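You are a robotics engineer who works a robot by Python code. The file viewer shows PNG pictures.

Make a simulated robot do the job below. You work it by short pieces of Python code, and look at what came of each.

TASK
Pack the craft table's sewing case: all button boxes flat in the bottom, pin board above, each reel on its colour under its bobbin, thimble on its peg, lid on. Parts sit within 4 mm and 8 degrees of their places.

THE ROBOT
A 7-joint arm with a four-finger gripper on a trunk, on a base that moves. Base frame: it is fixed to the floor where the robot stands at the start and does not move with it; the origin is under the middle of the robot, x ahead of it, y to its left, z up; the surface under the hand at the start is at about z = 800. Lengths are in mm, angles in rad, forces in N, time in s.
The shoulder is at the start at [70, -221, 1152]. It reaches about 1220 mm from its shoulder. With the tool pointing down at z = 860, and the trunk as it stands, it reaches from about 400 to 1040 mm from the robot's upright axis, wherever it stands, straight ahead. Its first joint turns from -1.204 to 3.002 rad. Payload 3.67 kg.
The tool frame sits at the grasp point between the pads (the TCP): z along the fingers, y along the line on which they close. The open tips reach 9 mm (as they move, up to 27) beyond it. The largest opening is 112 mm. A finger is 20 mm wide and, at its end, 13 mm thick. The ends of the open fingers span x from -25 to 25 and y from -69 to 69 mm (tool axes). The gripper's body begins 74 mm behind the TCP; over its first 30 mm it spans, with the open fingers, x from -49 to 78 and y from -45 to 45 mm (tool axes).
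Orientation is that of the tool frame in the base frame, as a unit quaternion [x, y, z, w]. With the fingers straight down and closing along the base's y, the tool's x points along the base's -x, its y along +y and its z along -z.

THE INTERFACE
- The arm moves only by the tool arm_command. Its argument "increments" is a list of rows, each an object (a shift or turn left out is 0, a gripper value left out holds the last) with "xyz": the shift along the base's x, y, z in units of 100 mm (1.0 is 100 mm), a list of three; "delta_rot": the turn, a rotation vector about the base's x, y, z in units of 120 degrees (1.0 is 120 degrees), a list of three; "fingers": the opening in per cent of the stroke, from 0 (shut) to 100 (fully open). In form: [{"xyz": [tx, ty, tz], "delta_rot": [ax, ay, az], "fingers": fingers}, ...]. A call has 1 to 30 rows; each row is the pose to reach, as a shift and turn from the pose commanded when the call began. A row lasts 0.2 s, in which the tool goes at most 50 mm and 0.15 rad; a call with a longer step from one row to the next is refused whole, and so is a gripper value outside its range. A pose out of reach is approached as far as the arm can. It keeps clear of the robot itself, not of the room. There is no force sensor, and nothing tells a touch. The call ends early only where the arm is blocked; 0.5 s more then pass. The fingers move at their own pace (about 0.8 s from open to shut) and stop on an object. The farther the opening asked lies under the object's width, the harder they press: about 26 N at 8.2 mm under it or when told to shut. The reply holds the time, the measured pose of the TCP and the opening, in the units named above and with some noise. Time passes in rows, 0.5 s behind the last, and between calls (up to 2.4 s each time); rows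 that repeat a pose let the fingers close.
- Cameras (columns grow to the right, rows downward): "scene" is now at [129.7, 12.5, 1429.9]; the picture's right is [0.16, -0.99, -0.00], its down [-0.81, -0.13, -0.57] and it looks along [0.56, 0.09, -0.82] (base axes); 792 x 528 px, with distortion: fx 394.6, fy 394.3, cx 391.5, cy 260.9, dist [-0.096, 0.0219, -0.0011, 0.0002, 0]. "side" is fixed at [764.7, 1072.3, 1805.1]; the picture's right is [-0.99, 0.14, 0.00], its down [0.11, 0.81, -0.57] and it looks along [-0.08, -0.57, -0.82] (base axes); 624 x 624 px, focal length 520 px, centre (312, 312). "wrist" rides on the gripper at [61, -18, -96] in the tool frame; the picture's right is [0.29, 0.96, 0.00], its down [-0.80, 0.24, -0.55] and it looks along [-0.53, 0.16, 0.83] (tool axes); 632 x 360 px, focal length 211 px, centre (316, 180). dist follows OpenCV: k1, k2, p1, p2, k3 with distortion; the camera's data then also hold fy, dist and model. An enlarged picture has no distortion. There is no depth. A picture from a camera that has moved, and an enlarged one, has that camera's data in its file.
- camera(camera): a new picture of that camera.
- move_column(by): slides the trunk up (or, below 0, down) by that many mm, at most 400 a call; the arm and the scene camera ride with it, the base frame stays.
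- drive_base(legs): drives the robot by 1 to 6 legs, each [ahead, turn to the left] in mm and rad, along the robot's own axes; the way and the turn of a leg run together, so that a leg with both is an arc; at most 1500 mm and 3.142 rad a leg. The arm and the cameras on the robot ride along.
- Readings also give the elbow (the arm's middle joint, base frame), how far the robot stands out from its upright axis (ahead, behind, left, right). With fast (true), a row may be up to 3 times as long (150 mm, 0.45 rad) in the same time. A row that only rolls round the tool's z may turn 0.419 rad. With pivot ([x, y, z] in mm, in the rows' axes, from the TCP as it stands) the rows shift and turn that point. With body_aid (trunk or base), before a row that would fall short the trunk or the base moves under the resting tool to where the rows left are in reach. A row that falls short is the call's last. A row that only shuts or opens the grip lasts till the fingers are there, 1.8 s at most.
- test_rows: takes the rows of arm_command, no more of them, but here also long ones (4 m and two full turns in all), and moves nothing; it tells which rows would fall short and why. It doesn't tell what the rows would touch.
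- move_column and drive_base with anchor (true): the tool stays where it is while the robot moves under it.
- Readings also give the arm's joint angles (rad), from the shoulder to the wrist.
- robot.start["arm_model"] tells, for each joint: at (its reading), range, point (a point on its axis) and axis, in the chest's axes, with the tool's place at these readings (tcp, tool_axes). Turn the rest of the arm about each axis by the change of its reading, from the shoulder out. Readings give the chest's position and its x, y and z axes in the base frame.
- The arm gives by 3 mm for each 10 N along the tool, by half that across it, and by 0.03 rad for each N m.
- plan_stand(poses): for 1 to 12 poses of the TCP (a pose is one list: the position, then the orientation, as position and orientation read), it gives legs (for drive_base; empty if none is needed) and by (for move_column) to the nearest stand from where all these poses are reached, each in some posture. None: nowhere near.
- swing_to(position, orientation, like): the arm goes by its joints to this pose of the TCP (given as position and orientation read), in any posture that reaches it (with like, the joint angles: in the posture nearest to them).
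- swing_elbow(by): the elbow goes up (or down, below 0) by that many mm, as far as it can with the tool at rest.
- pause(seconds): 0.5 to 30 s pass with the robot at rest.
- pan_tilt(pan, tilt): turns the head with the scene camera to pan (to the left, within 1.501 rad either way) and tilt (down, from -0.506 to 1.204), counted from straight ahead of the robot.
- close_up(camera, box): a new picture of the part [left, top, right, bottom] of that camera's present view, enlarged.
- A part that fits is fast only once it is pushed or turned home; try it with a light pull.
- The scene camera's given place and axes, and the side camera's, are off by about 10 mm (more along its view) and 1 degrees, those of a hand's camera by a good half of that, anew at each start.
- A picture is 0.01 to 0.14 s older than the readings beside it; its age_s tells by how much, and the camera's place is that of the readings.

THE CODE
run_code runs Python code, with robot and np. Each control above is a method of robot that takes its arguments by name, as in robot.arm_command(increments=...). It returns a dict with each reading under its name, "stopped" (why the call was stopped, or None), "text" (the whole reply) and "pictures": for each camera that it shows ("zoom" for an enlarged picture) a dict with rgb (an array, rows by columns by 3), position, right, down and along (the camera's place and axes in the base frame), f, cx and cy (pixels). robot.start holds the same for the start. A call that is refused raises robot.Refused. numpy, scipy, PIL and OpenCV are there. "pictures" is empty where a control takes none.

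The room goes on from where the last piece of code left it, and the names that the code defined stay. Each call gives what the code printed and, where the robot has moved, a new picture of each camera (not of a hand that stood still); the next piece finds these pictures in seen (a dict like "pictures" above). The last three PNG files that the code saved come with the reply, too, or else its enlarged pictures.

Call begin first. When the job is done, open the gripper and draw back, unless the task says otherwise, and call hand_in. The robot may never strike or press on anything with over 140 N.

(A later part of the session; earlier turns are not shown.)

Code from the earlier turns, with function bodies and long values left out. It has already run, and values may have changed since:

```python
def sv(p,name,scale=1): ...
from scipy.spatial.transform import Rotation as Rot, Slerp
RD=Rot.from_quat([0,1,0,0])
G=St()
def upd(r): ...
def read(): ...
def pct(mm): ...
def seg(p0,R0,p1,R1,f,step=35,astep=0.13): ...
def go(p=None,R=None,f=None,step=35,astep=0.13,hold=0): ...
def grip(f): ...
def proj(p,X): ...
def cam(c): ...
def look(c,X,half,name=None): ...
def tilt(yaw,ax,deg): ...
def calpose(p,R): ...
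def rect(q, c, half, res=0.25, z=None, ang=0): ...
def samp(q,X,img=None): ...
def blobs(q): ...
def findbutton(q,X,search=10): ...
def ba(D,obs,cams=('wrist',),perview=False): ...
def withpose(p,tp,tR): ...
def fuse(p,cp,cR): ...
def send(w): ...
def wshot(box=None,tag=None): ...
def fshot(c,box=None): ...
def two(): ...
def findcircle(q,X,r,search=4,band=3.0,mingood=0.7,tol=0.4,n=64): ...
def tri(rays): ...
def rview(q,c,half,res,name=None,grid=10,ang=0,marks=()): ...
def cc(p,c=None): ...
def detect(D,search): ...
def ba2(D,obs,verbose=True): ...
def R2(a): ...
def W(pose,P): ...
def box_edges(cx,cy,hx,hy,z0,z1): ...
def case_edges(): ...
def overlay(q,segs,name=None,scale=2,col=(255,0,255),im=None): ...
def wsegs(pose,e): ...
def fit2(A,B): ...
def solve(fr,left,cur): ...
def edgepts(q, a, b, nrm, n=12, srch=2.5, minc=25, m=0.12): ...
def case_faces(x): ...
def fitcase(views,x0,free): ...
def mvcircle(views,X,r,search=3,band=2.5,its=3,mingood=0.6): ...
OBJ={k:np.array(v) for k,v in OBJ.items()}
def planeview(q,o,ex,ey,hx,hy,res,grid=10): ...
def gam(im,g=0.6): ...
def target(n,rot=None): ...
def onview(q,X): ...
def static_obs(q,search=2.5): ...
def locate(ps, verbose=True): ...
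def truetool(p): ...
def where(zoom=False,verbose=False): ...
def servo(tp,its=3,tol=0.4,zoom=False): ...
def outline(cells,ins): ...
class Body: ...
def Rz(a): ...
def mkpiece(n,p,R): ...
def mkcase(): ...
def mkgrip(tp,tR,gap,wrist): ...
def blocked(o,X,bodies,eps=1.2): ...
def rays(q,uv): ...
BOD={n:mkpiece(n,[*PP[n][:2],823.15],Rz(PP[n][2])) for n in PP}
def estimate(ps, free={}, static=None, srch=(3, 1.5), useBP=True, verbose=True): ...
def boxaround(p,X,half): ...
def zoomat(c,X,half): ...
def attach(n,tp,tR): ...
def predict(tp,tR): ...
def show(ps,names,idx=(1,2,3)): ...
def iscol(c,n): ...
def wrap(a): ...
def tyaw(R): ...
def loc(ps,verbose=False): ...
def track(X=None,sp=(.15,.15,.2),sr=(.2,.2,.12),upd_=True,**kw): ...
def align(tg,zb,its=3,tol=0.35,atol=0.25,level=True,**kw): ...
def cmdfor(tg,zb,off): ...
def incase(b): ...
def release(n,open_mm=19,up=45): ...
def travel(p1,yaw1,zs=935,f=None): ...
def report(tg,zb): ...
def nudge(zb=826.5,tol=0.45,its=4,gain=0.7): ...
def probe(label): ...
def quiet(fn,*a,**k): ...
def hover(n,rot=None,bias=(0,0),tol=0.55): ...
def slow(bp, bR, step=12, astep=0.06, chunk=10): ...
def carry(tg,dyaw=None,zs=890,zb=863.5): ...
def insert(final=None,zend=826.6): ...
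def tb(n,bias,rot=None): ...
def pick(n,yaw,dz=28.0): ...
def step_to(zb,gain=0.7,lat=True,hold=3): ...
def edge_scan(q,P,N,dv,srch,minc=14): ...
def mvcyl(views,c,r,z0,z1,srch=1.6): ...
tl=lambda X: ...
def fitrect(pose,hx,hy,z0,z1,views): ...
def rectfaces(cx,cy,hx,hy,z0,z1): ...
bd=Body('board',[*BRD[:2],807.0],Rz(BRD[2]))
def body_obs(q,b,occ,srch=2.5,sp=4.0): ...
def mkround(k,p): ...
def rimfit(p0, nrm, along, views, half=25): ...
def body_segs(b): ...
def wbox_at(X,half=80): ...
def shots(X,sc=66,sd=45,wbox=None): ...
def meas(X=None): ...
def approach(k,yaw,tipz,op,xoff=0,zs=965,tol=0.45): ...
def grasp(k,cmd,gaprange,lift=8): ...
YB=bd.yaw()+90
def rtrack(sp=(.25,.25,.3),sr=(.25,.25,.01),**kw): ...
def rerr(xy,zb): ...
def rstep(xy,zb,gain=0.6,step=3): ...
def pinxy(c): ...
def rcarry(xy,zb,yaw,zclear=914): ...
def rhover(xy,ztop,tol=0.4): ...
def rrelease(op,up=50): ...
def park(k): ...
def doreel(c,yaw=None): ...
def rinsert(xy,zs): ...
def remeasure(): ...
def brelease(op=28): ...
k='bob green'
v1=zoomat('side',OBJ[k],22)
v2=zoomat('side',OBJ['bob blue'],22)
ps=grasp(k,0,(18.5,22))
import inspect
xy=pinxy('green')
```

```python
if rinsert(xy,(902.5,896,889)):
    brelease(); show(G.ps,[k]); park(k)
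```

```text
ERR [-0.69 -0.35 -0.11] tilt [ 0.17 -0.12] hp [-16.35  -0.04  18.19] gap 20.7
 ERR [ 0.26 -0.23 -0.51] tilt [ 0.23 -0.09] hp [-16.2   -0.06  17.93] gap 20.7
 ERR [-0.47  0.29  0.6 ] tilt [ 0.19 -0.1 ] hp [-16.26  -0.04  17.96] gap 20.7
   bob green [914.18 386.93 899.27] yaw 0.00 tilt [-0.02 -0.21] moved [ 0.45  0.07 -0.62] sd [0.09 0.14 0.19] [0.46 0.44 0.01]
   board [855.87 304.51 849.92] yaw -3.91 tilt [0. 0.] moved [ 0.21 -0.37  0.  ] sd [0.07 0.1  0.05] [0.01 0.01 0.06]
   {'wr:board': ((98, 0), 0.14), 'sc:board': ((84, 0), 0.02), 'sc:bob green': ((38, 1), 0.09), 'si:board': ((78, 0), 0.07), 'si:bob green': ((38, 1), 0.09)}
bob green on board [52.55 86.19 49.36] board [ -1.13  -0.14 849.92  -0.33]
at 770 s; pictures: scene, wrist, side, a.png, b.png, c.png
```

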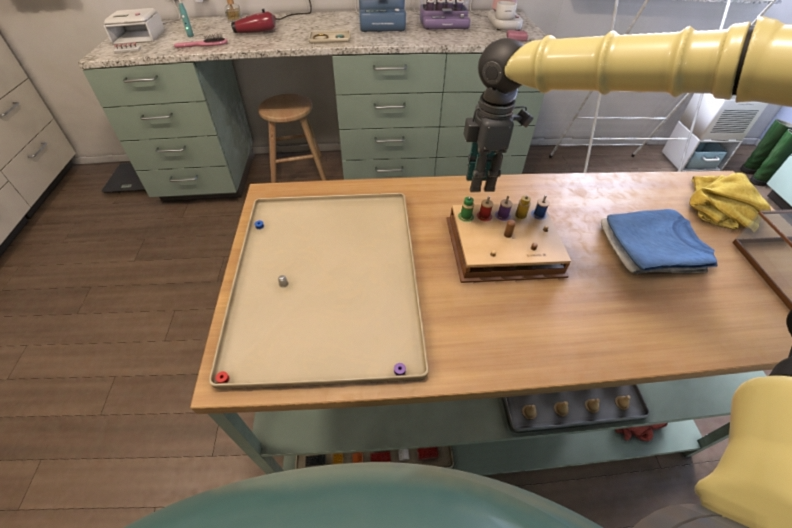

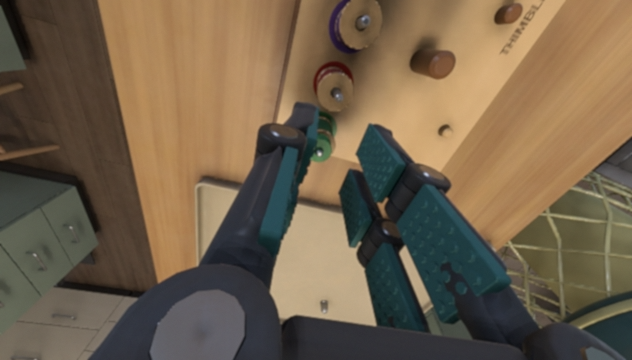

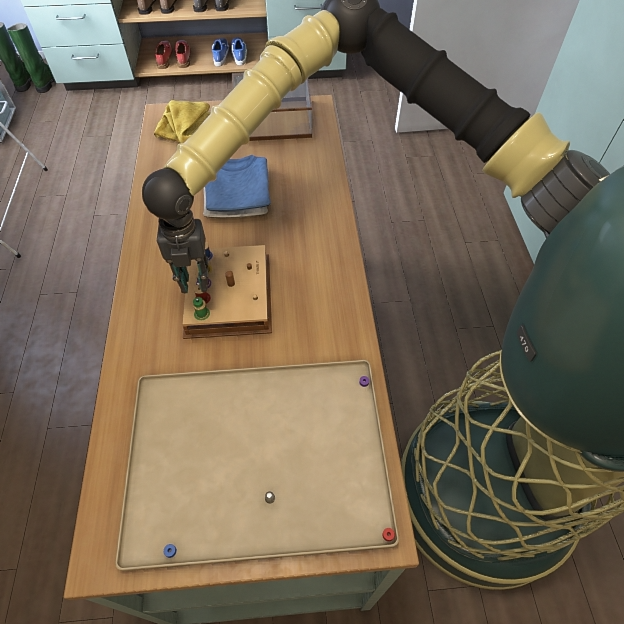

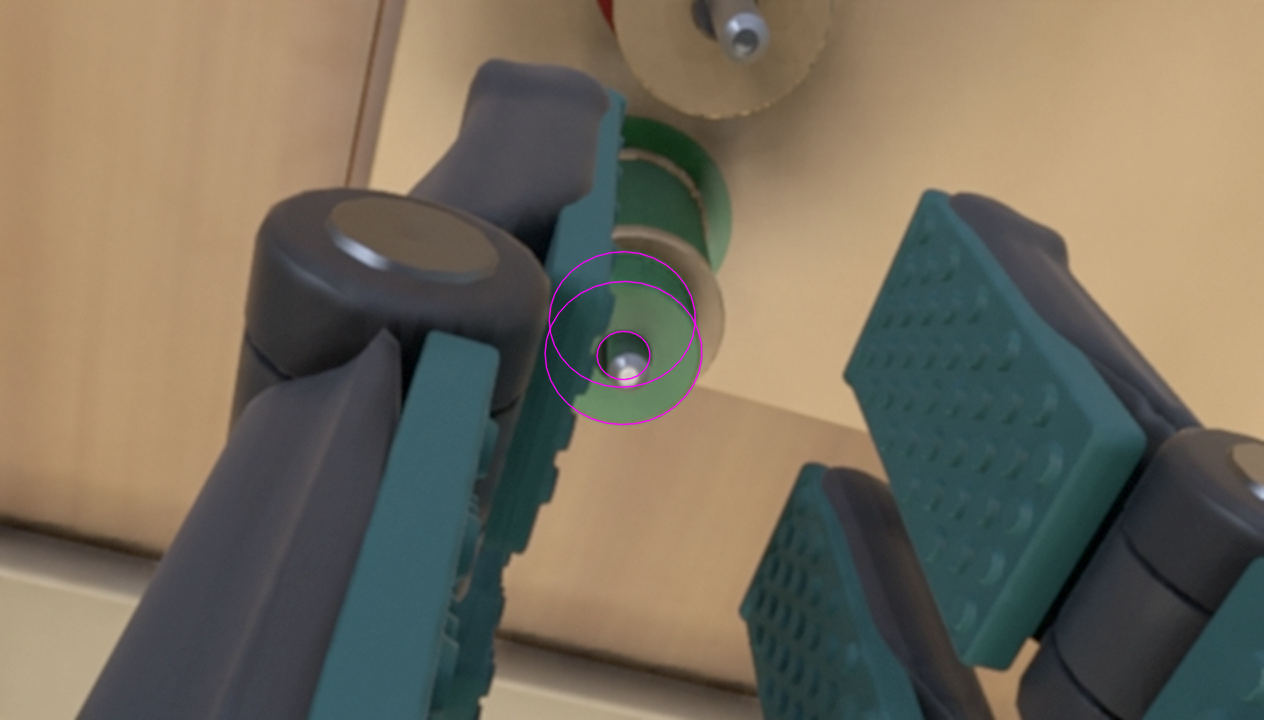

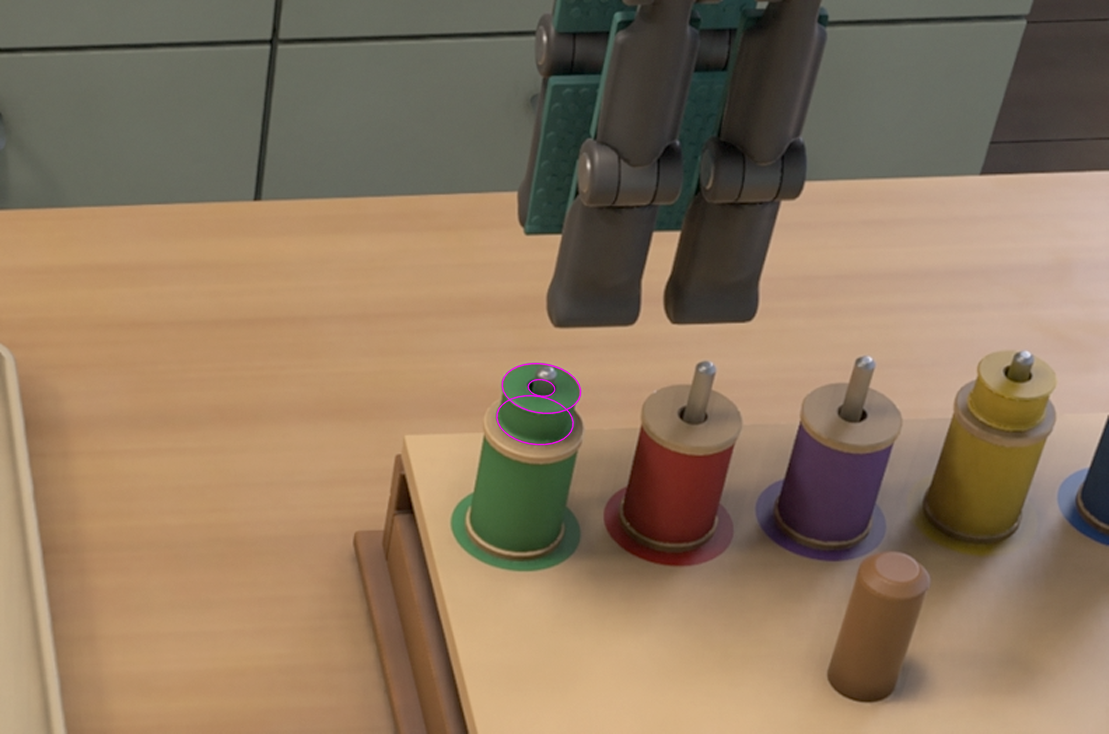

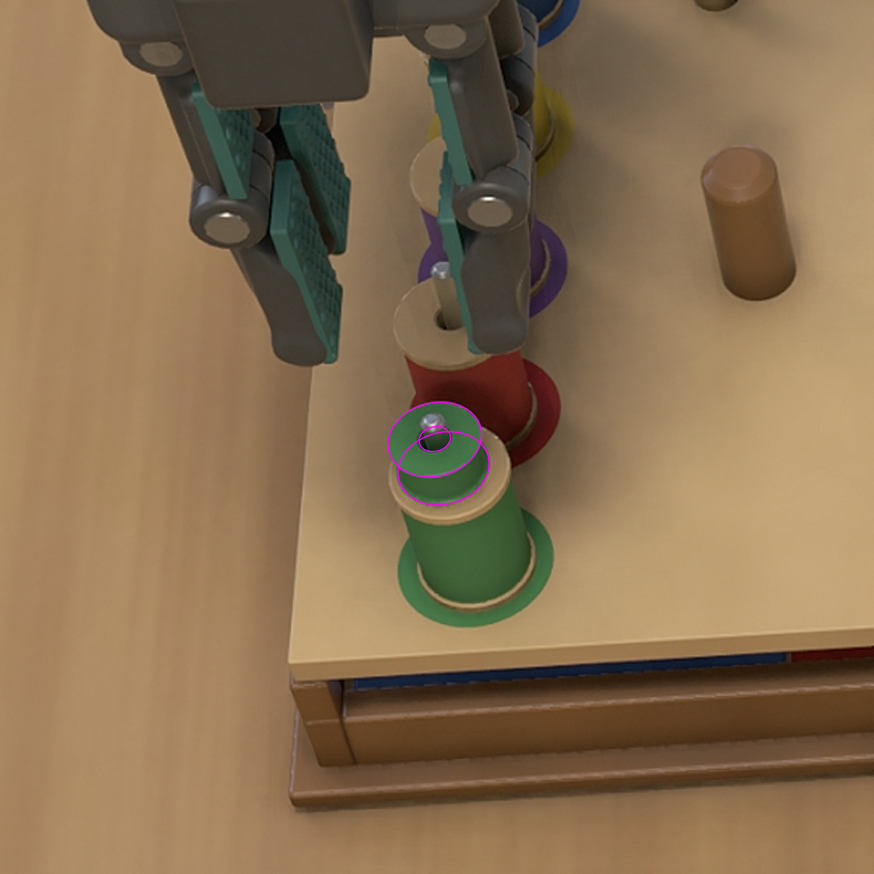

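```python
k='bob blue'; print(BOD[k].p, G.cp)
tp=np.array([986,848.5,834.]); d=(tp-G.cp)/100
print(robot.test_rows(increments=[{'xyz':[d[0],d[1],0]},{'xyz':list(d)}])['text'])
```

```text
[986.8  864.75 815.2 ] [911.96 369.46 965.16]
every row is in reach
at 770 s; pictures: scene, wrist, side
```

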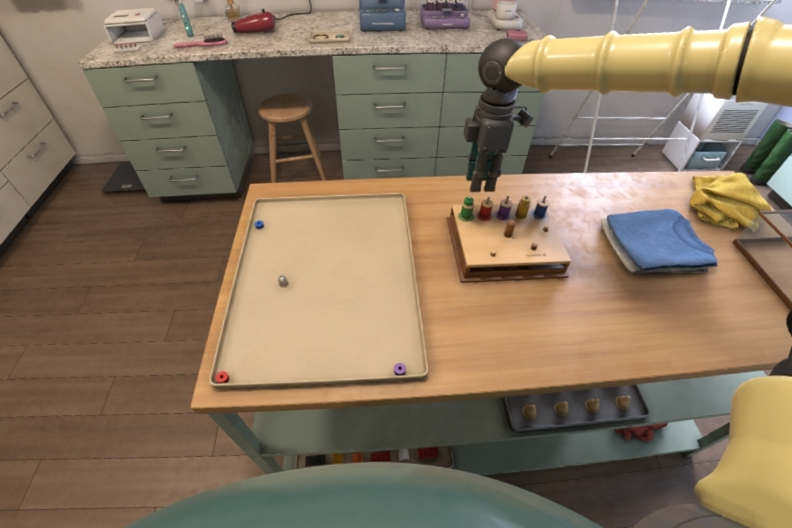

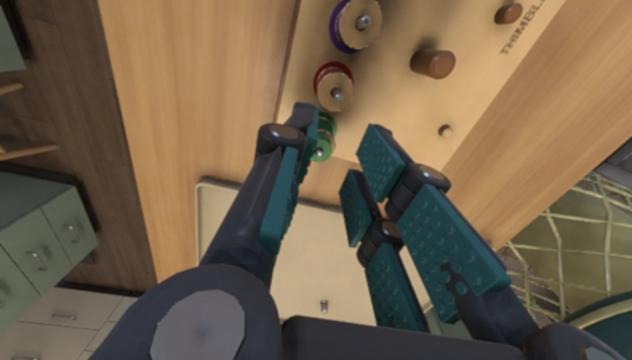

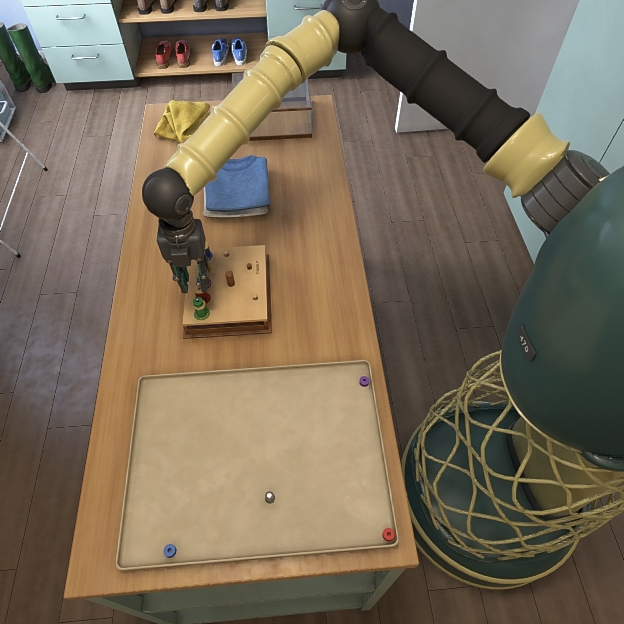

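```python
approach(k,YB,806.5,30,xoff=-16); show(G.ps,[k])
```

```text
elbow [717.8, 485.5, 1246.2] [1.77, 0.002, 1.037, 1.14, -1.141, -1.19, -0.49]
err [-0.03 -0.23  0.26]
err [-0.09 -0.36  0.95]
err [0.67 1.01 0.14]
err [ 1.15  0.17 -0.09]
err [-1.05  0.73  0.57]
err [ 0.12 -0.2   0.08]
at 787 s; pictures: scene, wrist, side, a.png, b.png, c.png
```

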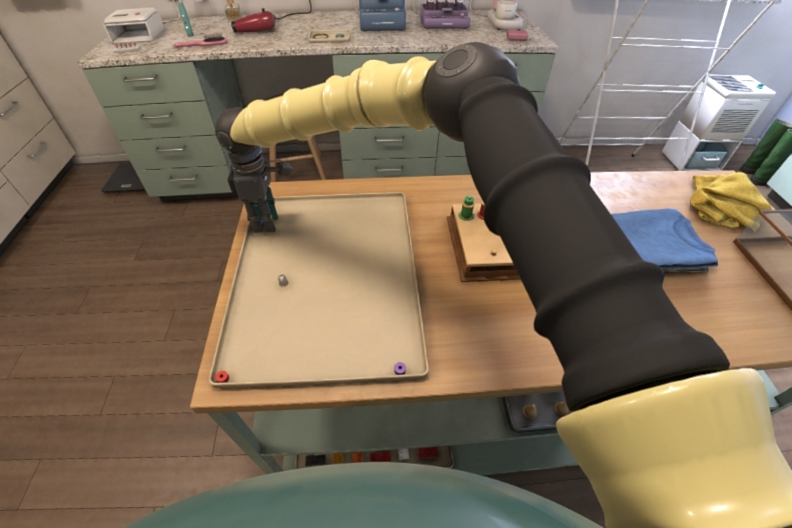

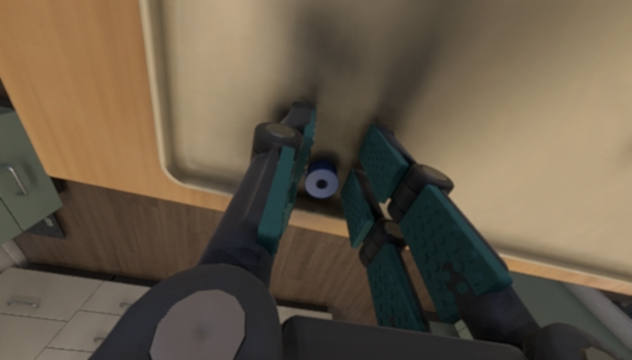

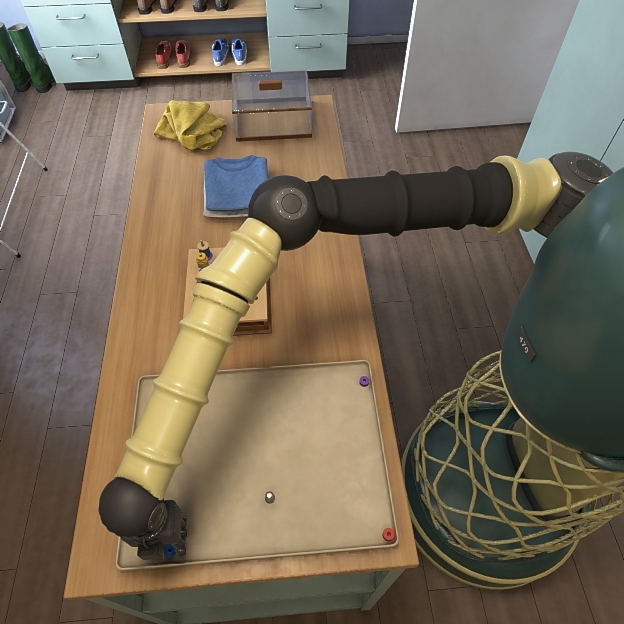

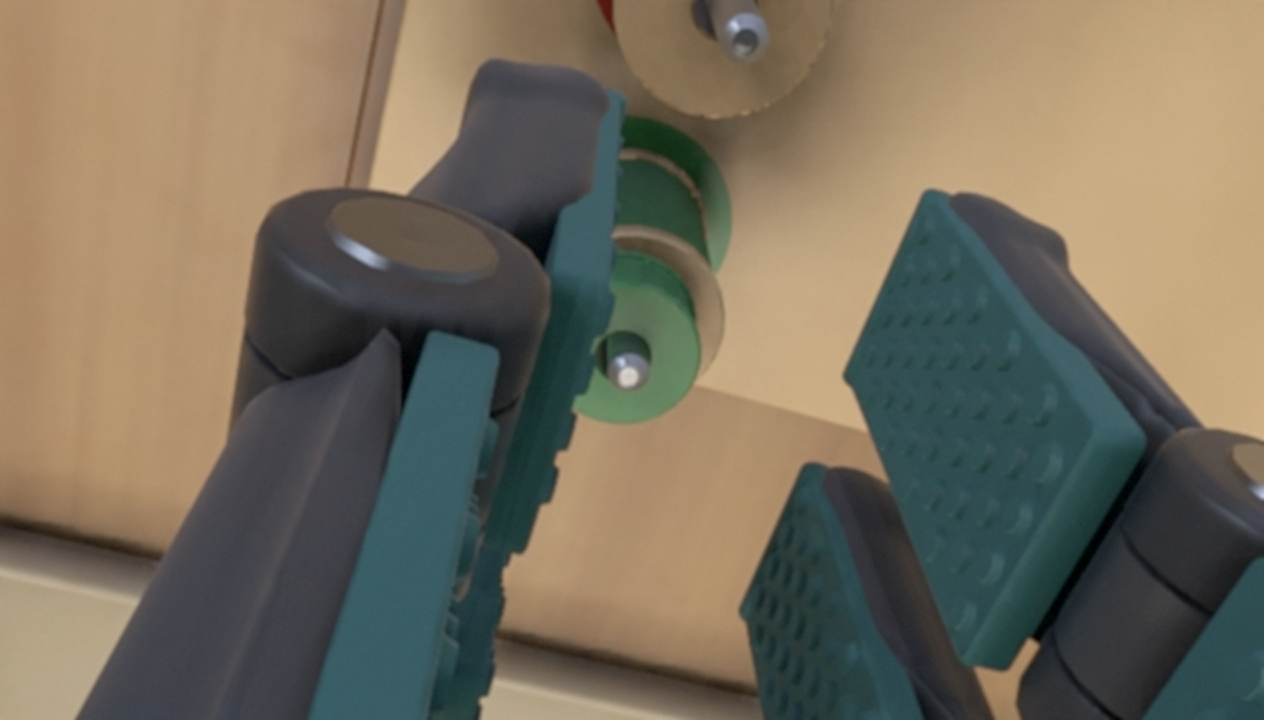

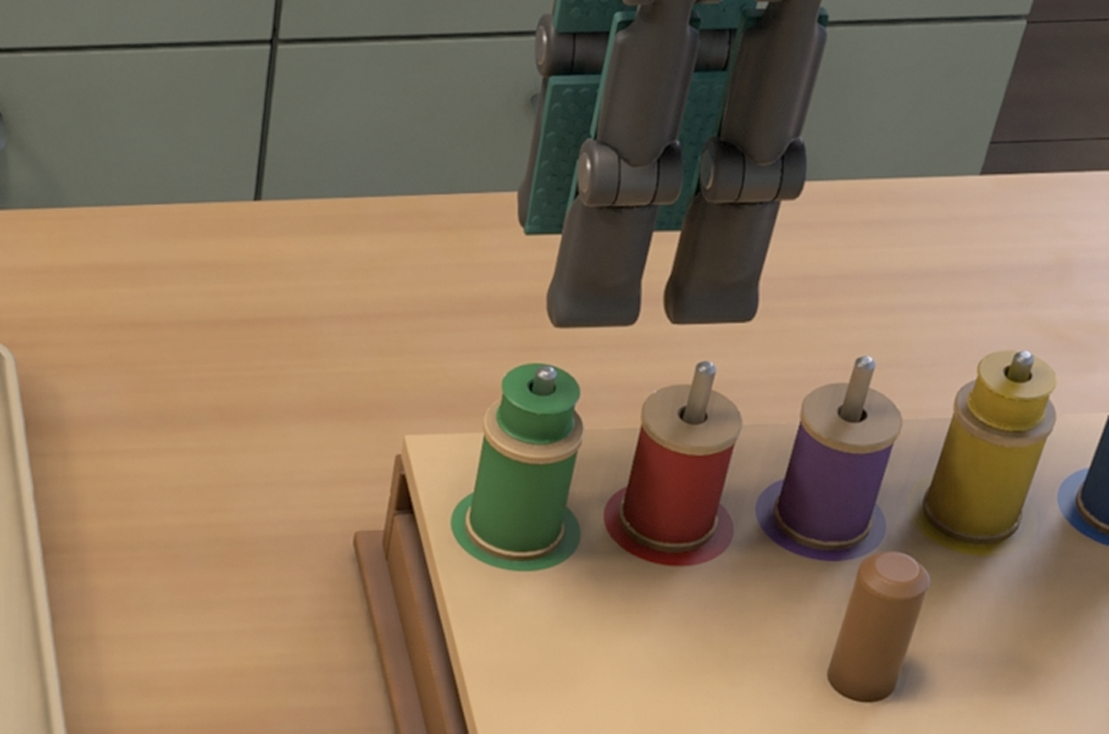

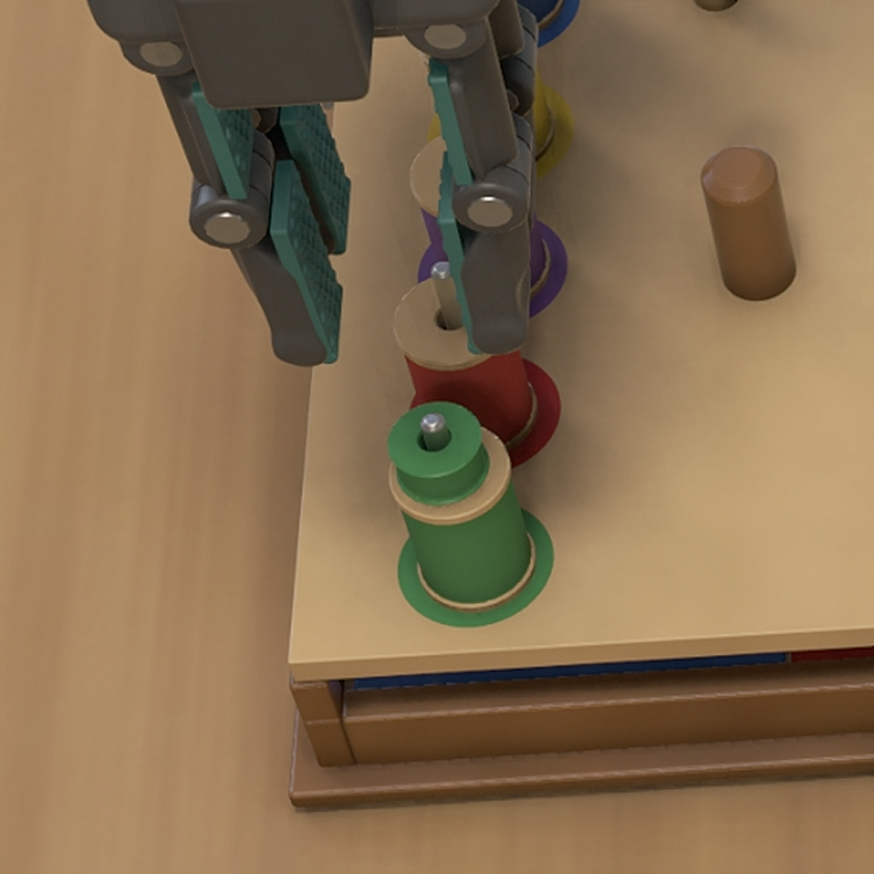

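```python
ps=grasp(k,0,(18.5,22)); show(ps,[k],idx=(1,))
```

```text
gap 20.9
   bob blue [986.22 864.52 822.59] yaw 0.06 tilt [0.04 0.06] moved [0.   0.02 0.01] sd [0.6  0.58 0.5 ] [1.5  1.5  0.01]
   {'sc:bob blue': ((1, 0), 0.0)}
   in hand [-15.8   -0.    18.74] relyaw -86.19 tool [985.17 848.75 841.32] cmd-true [ 0.67 -0.5   0.33] gap 20.9
at 790 s; pictures: scene, wrist, side, a.png
```

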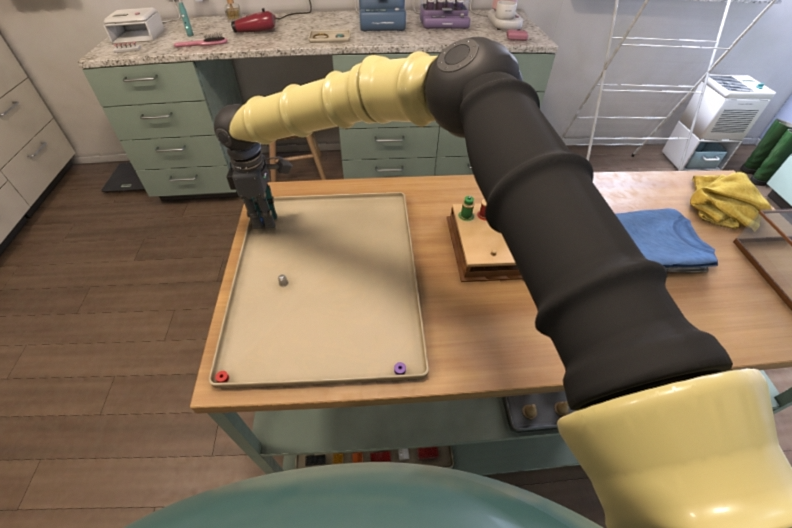

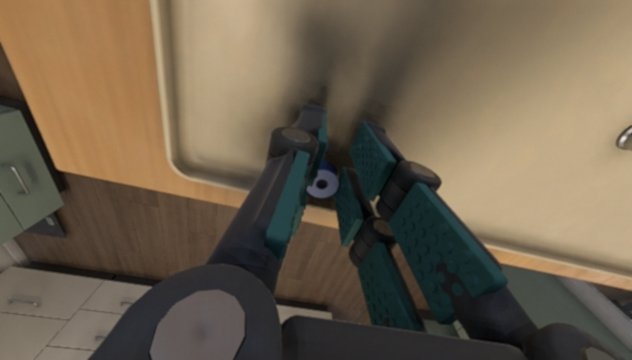

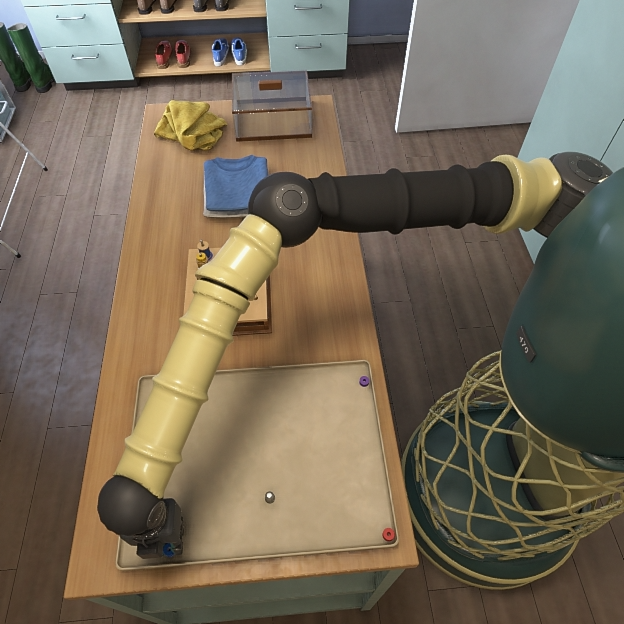

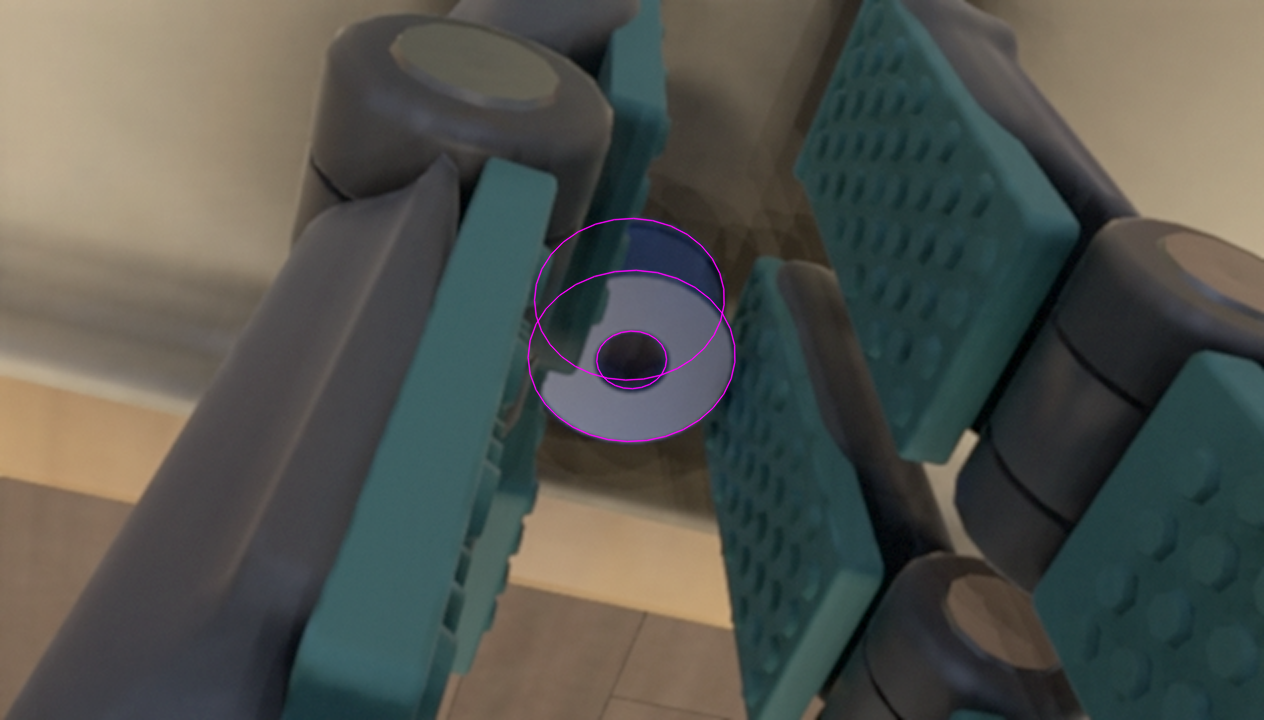

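```python
G.hp=G.hp+[-0.3,0,-0.1]; G.hR=RD.inv()*Rz(-YB); xy=pinxy('blue'); print(xy)
rcarry(xy,914,YB); rhover(xy,906)
```

```text
[901.84 215.22]
gaps [20.9, 20.9]
gaps [20.9, 20.9, 20.9, 20.9]
elbow [468.7, 13.4, 1289.0] [2.114, 1.035, 0.826, 1.639, -1.312, -1.293, -1.025]
 ERR [ 0.65 -1.09  0.18] tilt [-0.  -0.1] hp [-16.17  -0.12  18.75] gap 20.9
 ERR [ 0.12 -0.26 -0.27] tilt [ 0.02 -0.18] hp [-16.25   0.01  18.95] gap 20.9
   bob blue [901.72 215.45 919.27] yaw -0.07 tilt [ 0.02 -0.18] moved [-0.13  0.09 -0.19] sd [0.1  0.16 0.17] [0.24 0.25 0.01]
   {'sc:bob blue': ((7, 0), 0.01), 'si:bob blue': ((23, 1), 0.06)}
   in hand [-16.25   0.01  18.95] relyaw -86.27 tool [900.66 199.19 938.18] cmd-true [ 0.58 -0.79 -0.36] gap 20.9
at 810 s; pictures: scene, wrist, side, 1536_zoom.png, 1537_zoom.png, 1538_zoom.png
```

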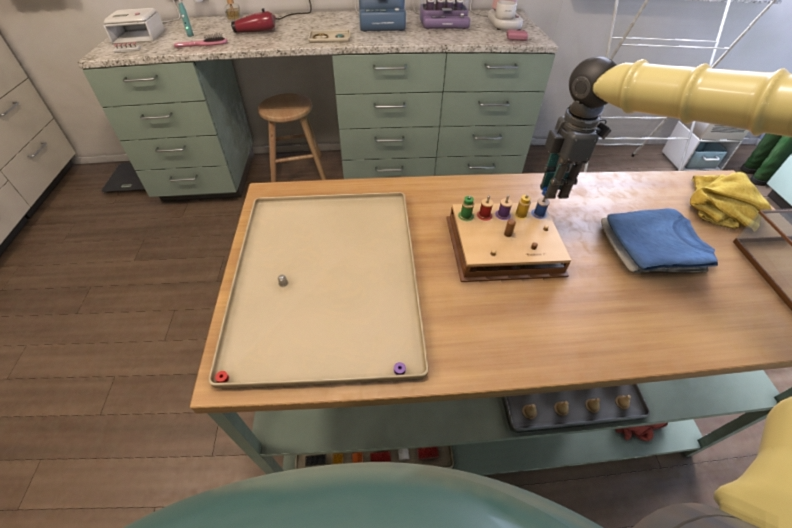

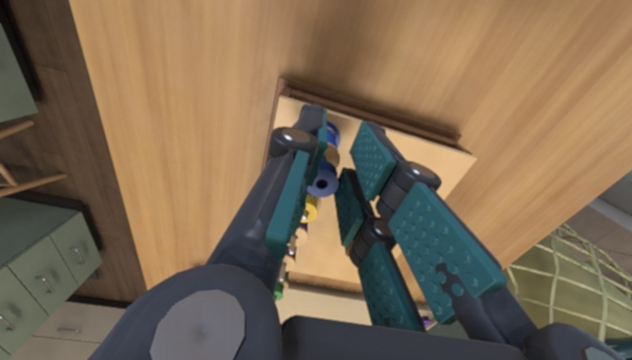

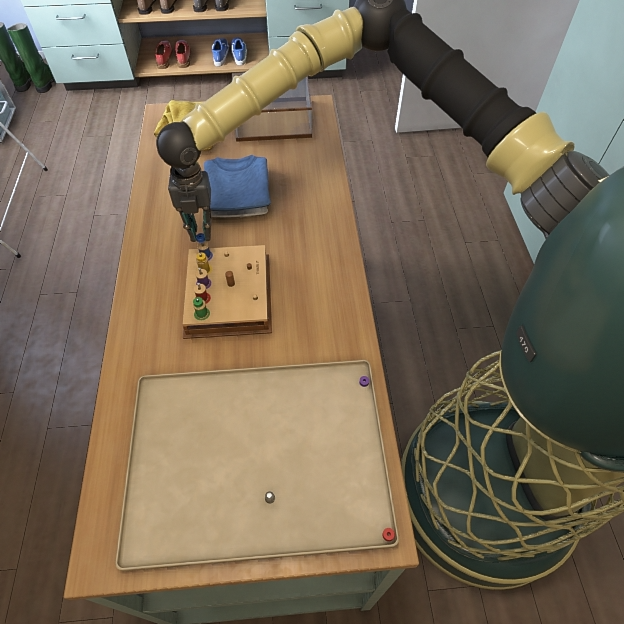

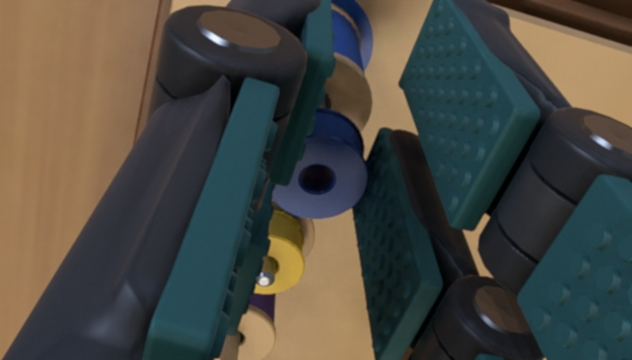

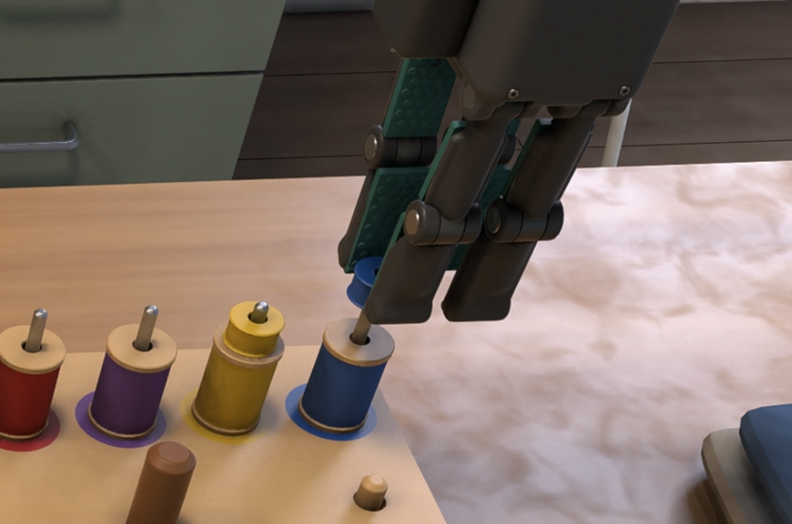

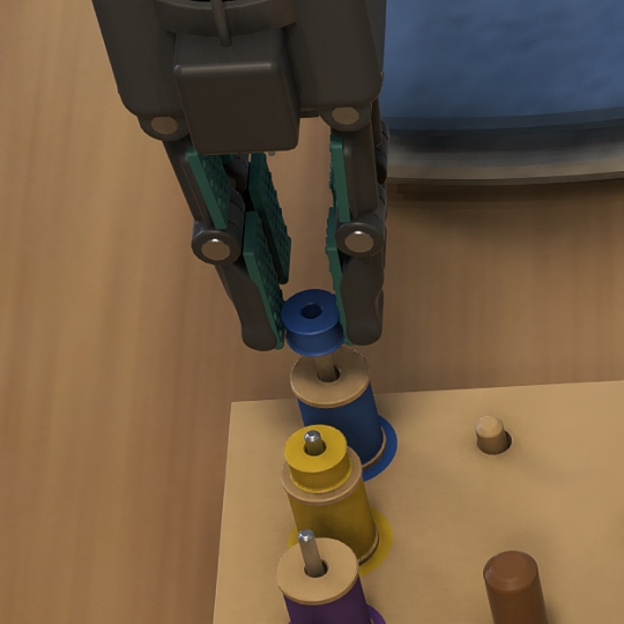

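```python
if rinsert(xy,(902.5,896,889)):
    brelease(); show(G.ps,[k],idx=(2,3)); park(k)
```

```text
ERR [ 0.02 -0.04 -0.22] tilt [ 0.06 -0.1 ] hp [-16.21   0.13  19.03] gap 20.9
 ERR [-0.61 -0.54 -0.28] tilt [ 0.03 -0.09] hp [-16.26  -0.06  18.98] gap 20.9
 ERR [-0.51  0.34  0.31] tilt [ 0.05 -0.06] hp [-16.05  -0.09  18.71] gap 20.9
   bob blue [902.51 214.72 899.24] yaw 0.00 tilt [-0.11 -0.02] moved [ 0.15 -0.16 -0.95] sd [0.08 0.15 0.15] [0.44 0.43 0.01]
   board [855.98 304.11 849.91] yaw -4.00 tilt [0. 0.] moved [ 0.11 -0.4  -0.01] sd [0.05 0.11 0.05] [0.01 0.01 0.05]
   {'wr:board': ((95, 0), 0.18), 'wr:bob blue': ((12, 0), 0.15), 'sc:board': ((77, 0), 0.04), 'sc:bob blue': ((36, 1), 0.09), 'si:board': ((93, 0), 0.03), 'si:bob blue': ((38, 1), 0.08)}
bob blue on board [ 52.66 -85.93  49.32] board [ -0.99  -0.53 849.91  -0.42]
at 819 s; pictures: scene, wrist, side, a.png, b.png
```

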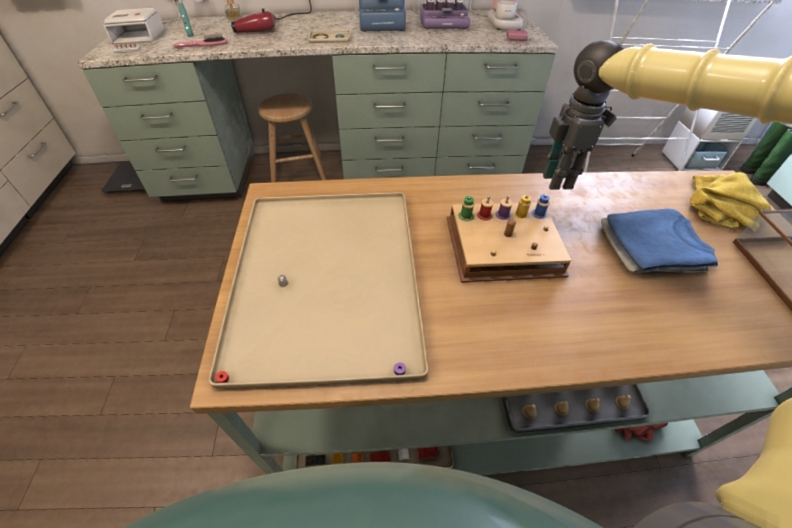

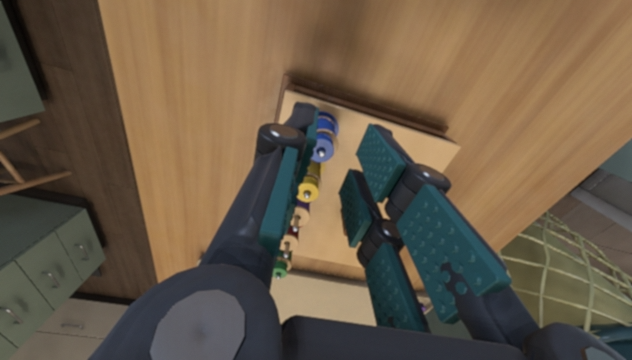

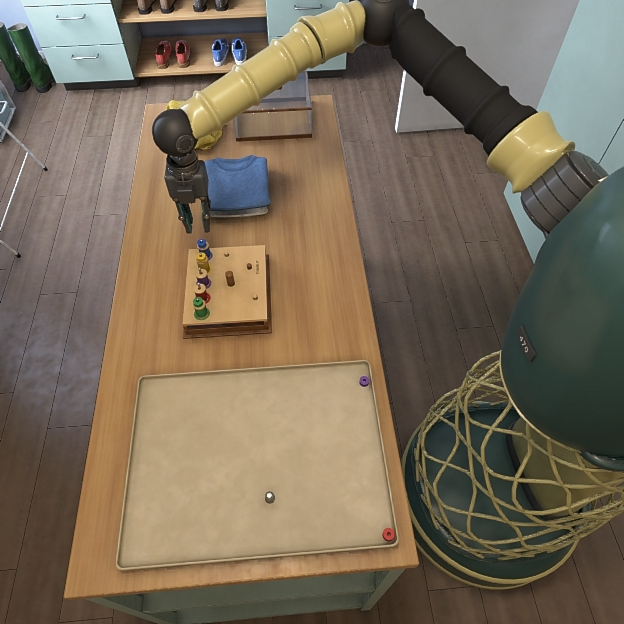

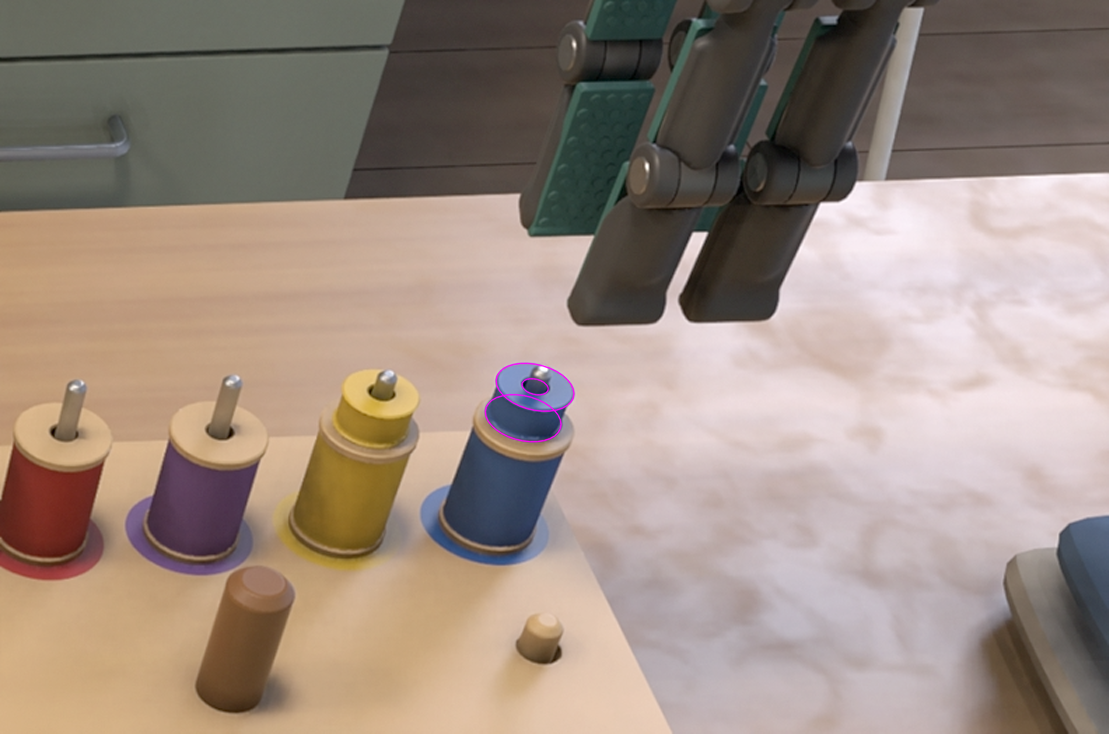

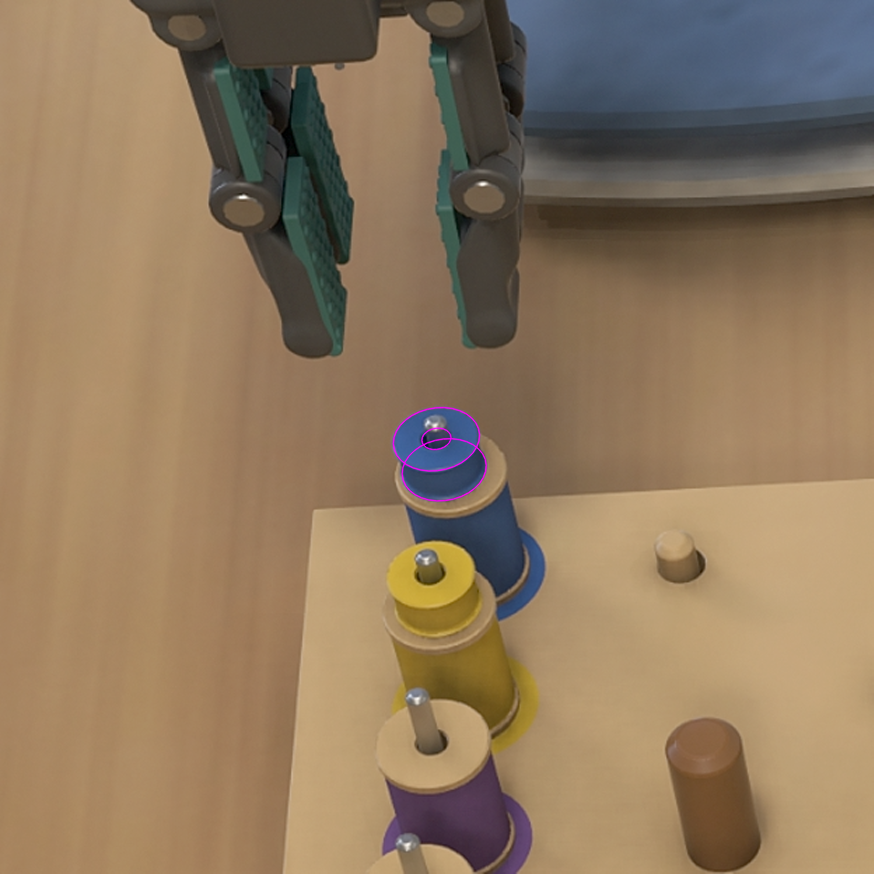

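```python
k='bob purple'; print(BOD[k].p,BOD['bob red'].p)
p1=zoomat('scene',BOD[k].p,35); p2=zoomat('side',BOD[k].p,35); p3=zoomat('side',BOD['bob red'].p,35)
rview(cc(p1),BOD[k].p,60,0.15,'a.png',10); rview(cc(p2),BOD[k].p,60,0.15,'b.png',10); rview(cc(p3),BOD['bob red'].p,60,0.15,'c.png',10)
```

```text
[579.9 584.5 815.2] [597.6  893.25 815.2 ]
at 819 s; pictures: a.png, b.png, c.png
```

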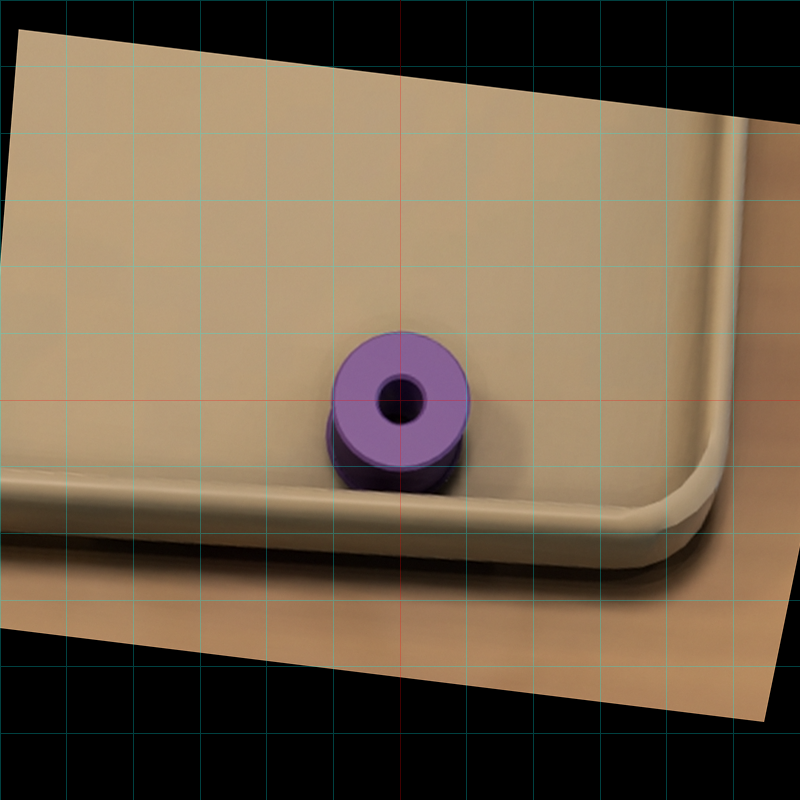

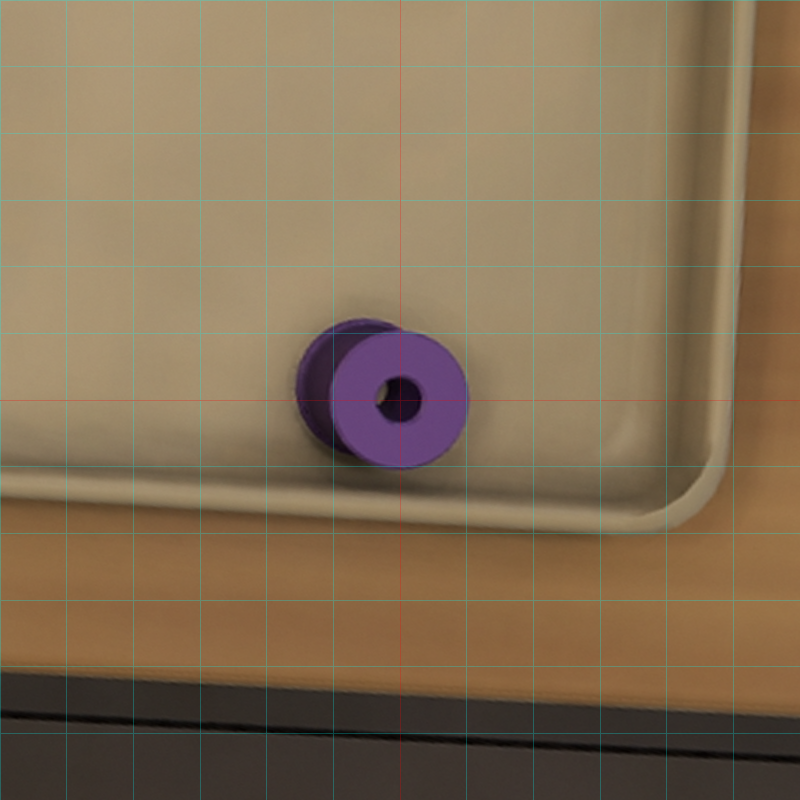

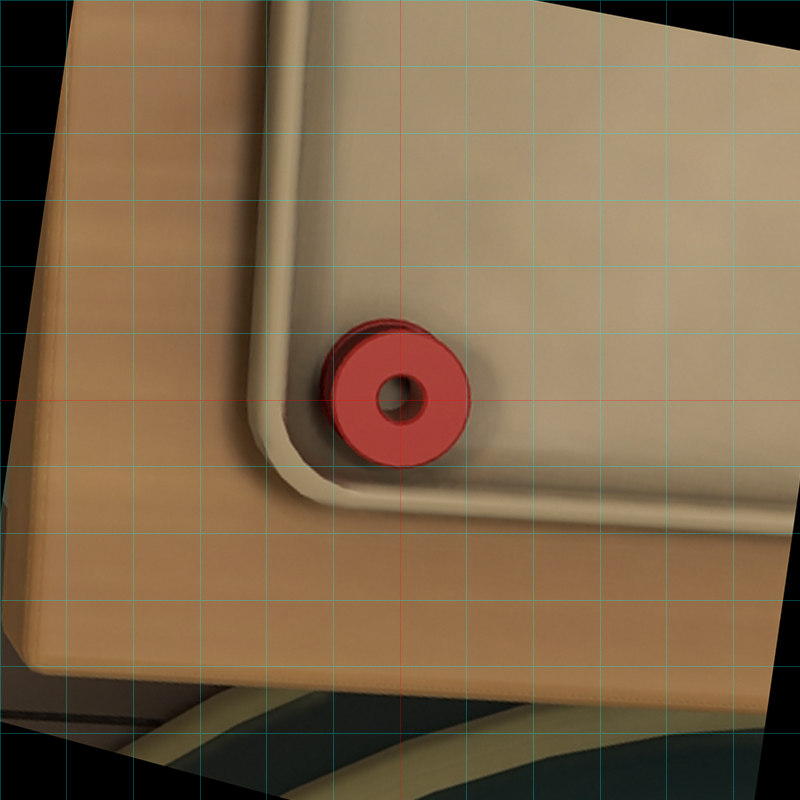

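```python
approach(k,-3.3,807,30,xoff=17); show([G.ws[0],G.ws[1],zoomat('side',BOD[k].p,40),zoomat('scene',BOD[k].p,50)],[k])
```

```text
elbow [614.5, 197.5, 1365.2] [2.098, 0.56, 0.791, 2.423, -1.611, -0.929, 1.773]
err [-0.76  0.25 -0.27]
err [ 0.73 -0.98  0.14]
err [-0.38  0.52  0.44]
err [-0.74 -0.24 -0.21]
err [ 0.48  0.13 -0.55]
err [ 0.39  0.42 -0.41]
at 833 s; pictures: scene, wrist, side, a.png, b.png, c.png
```

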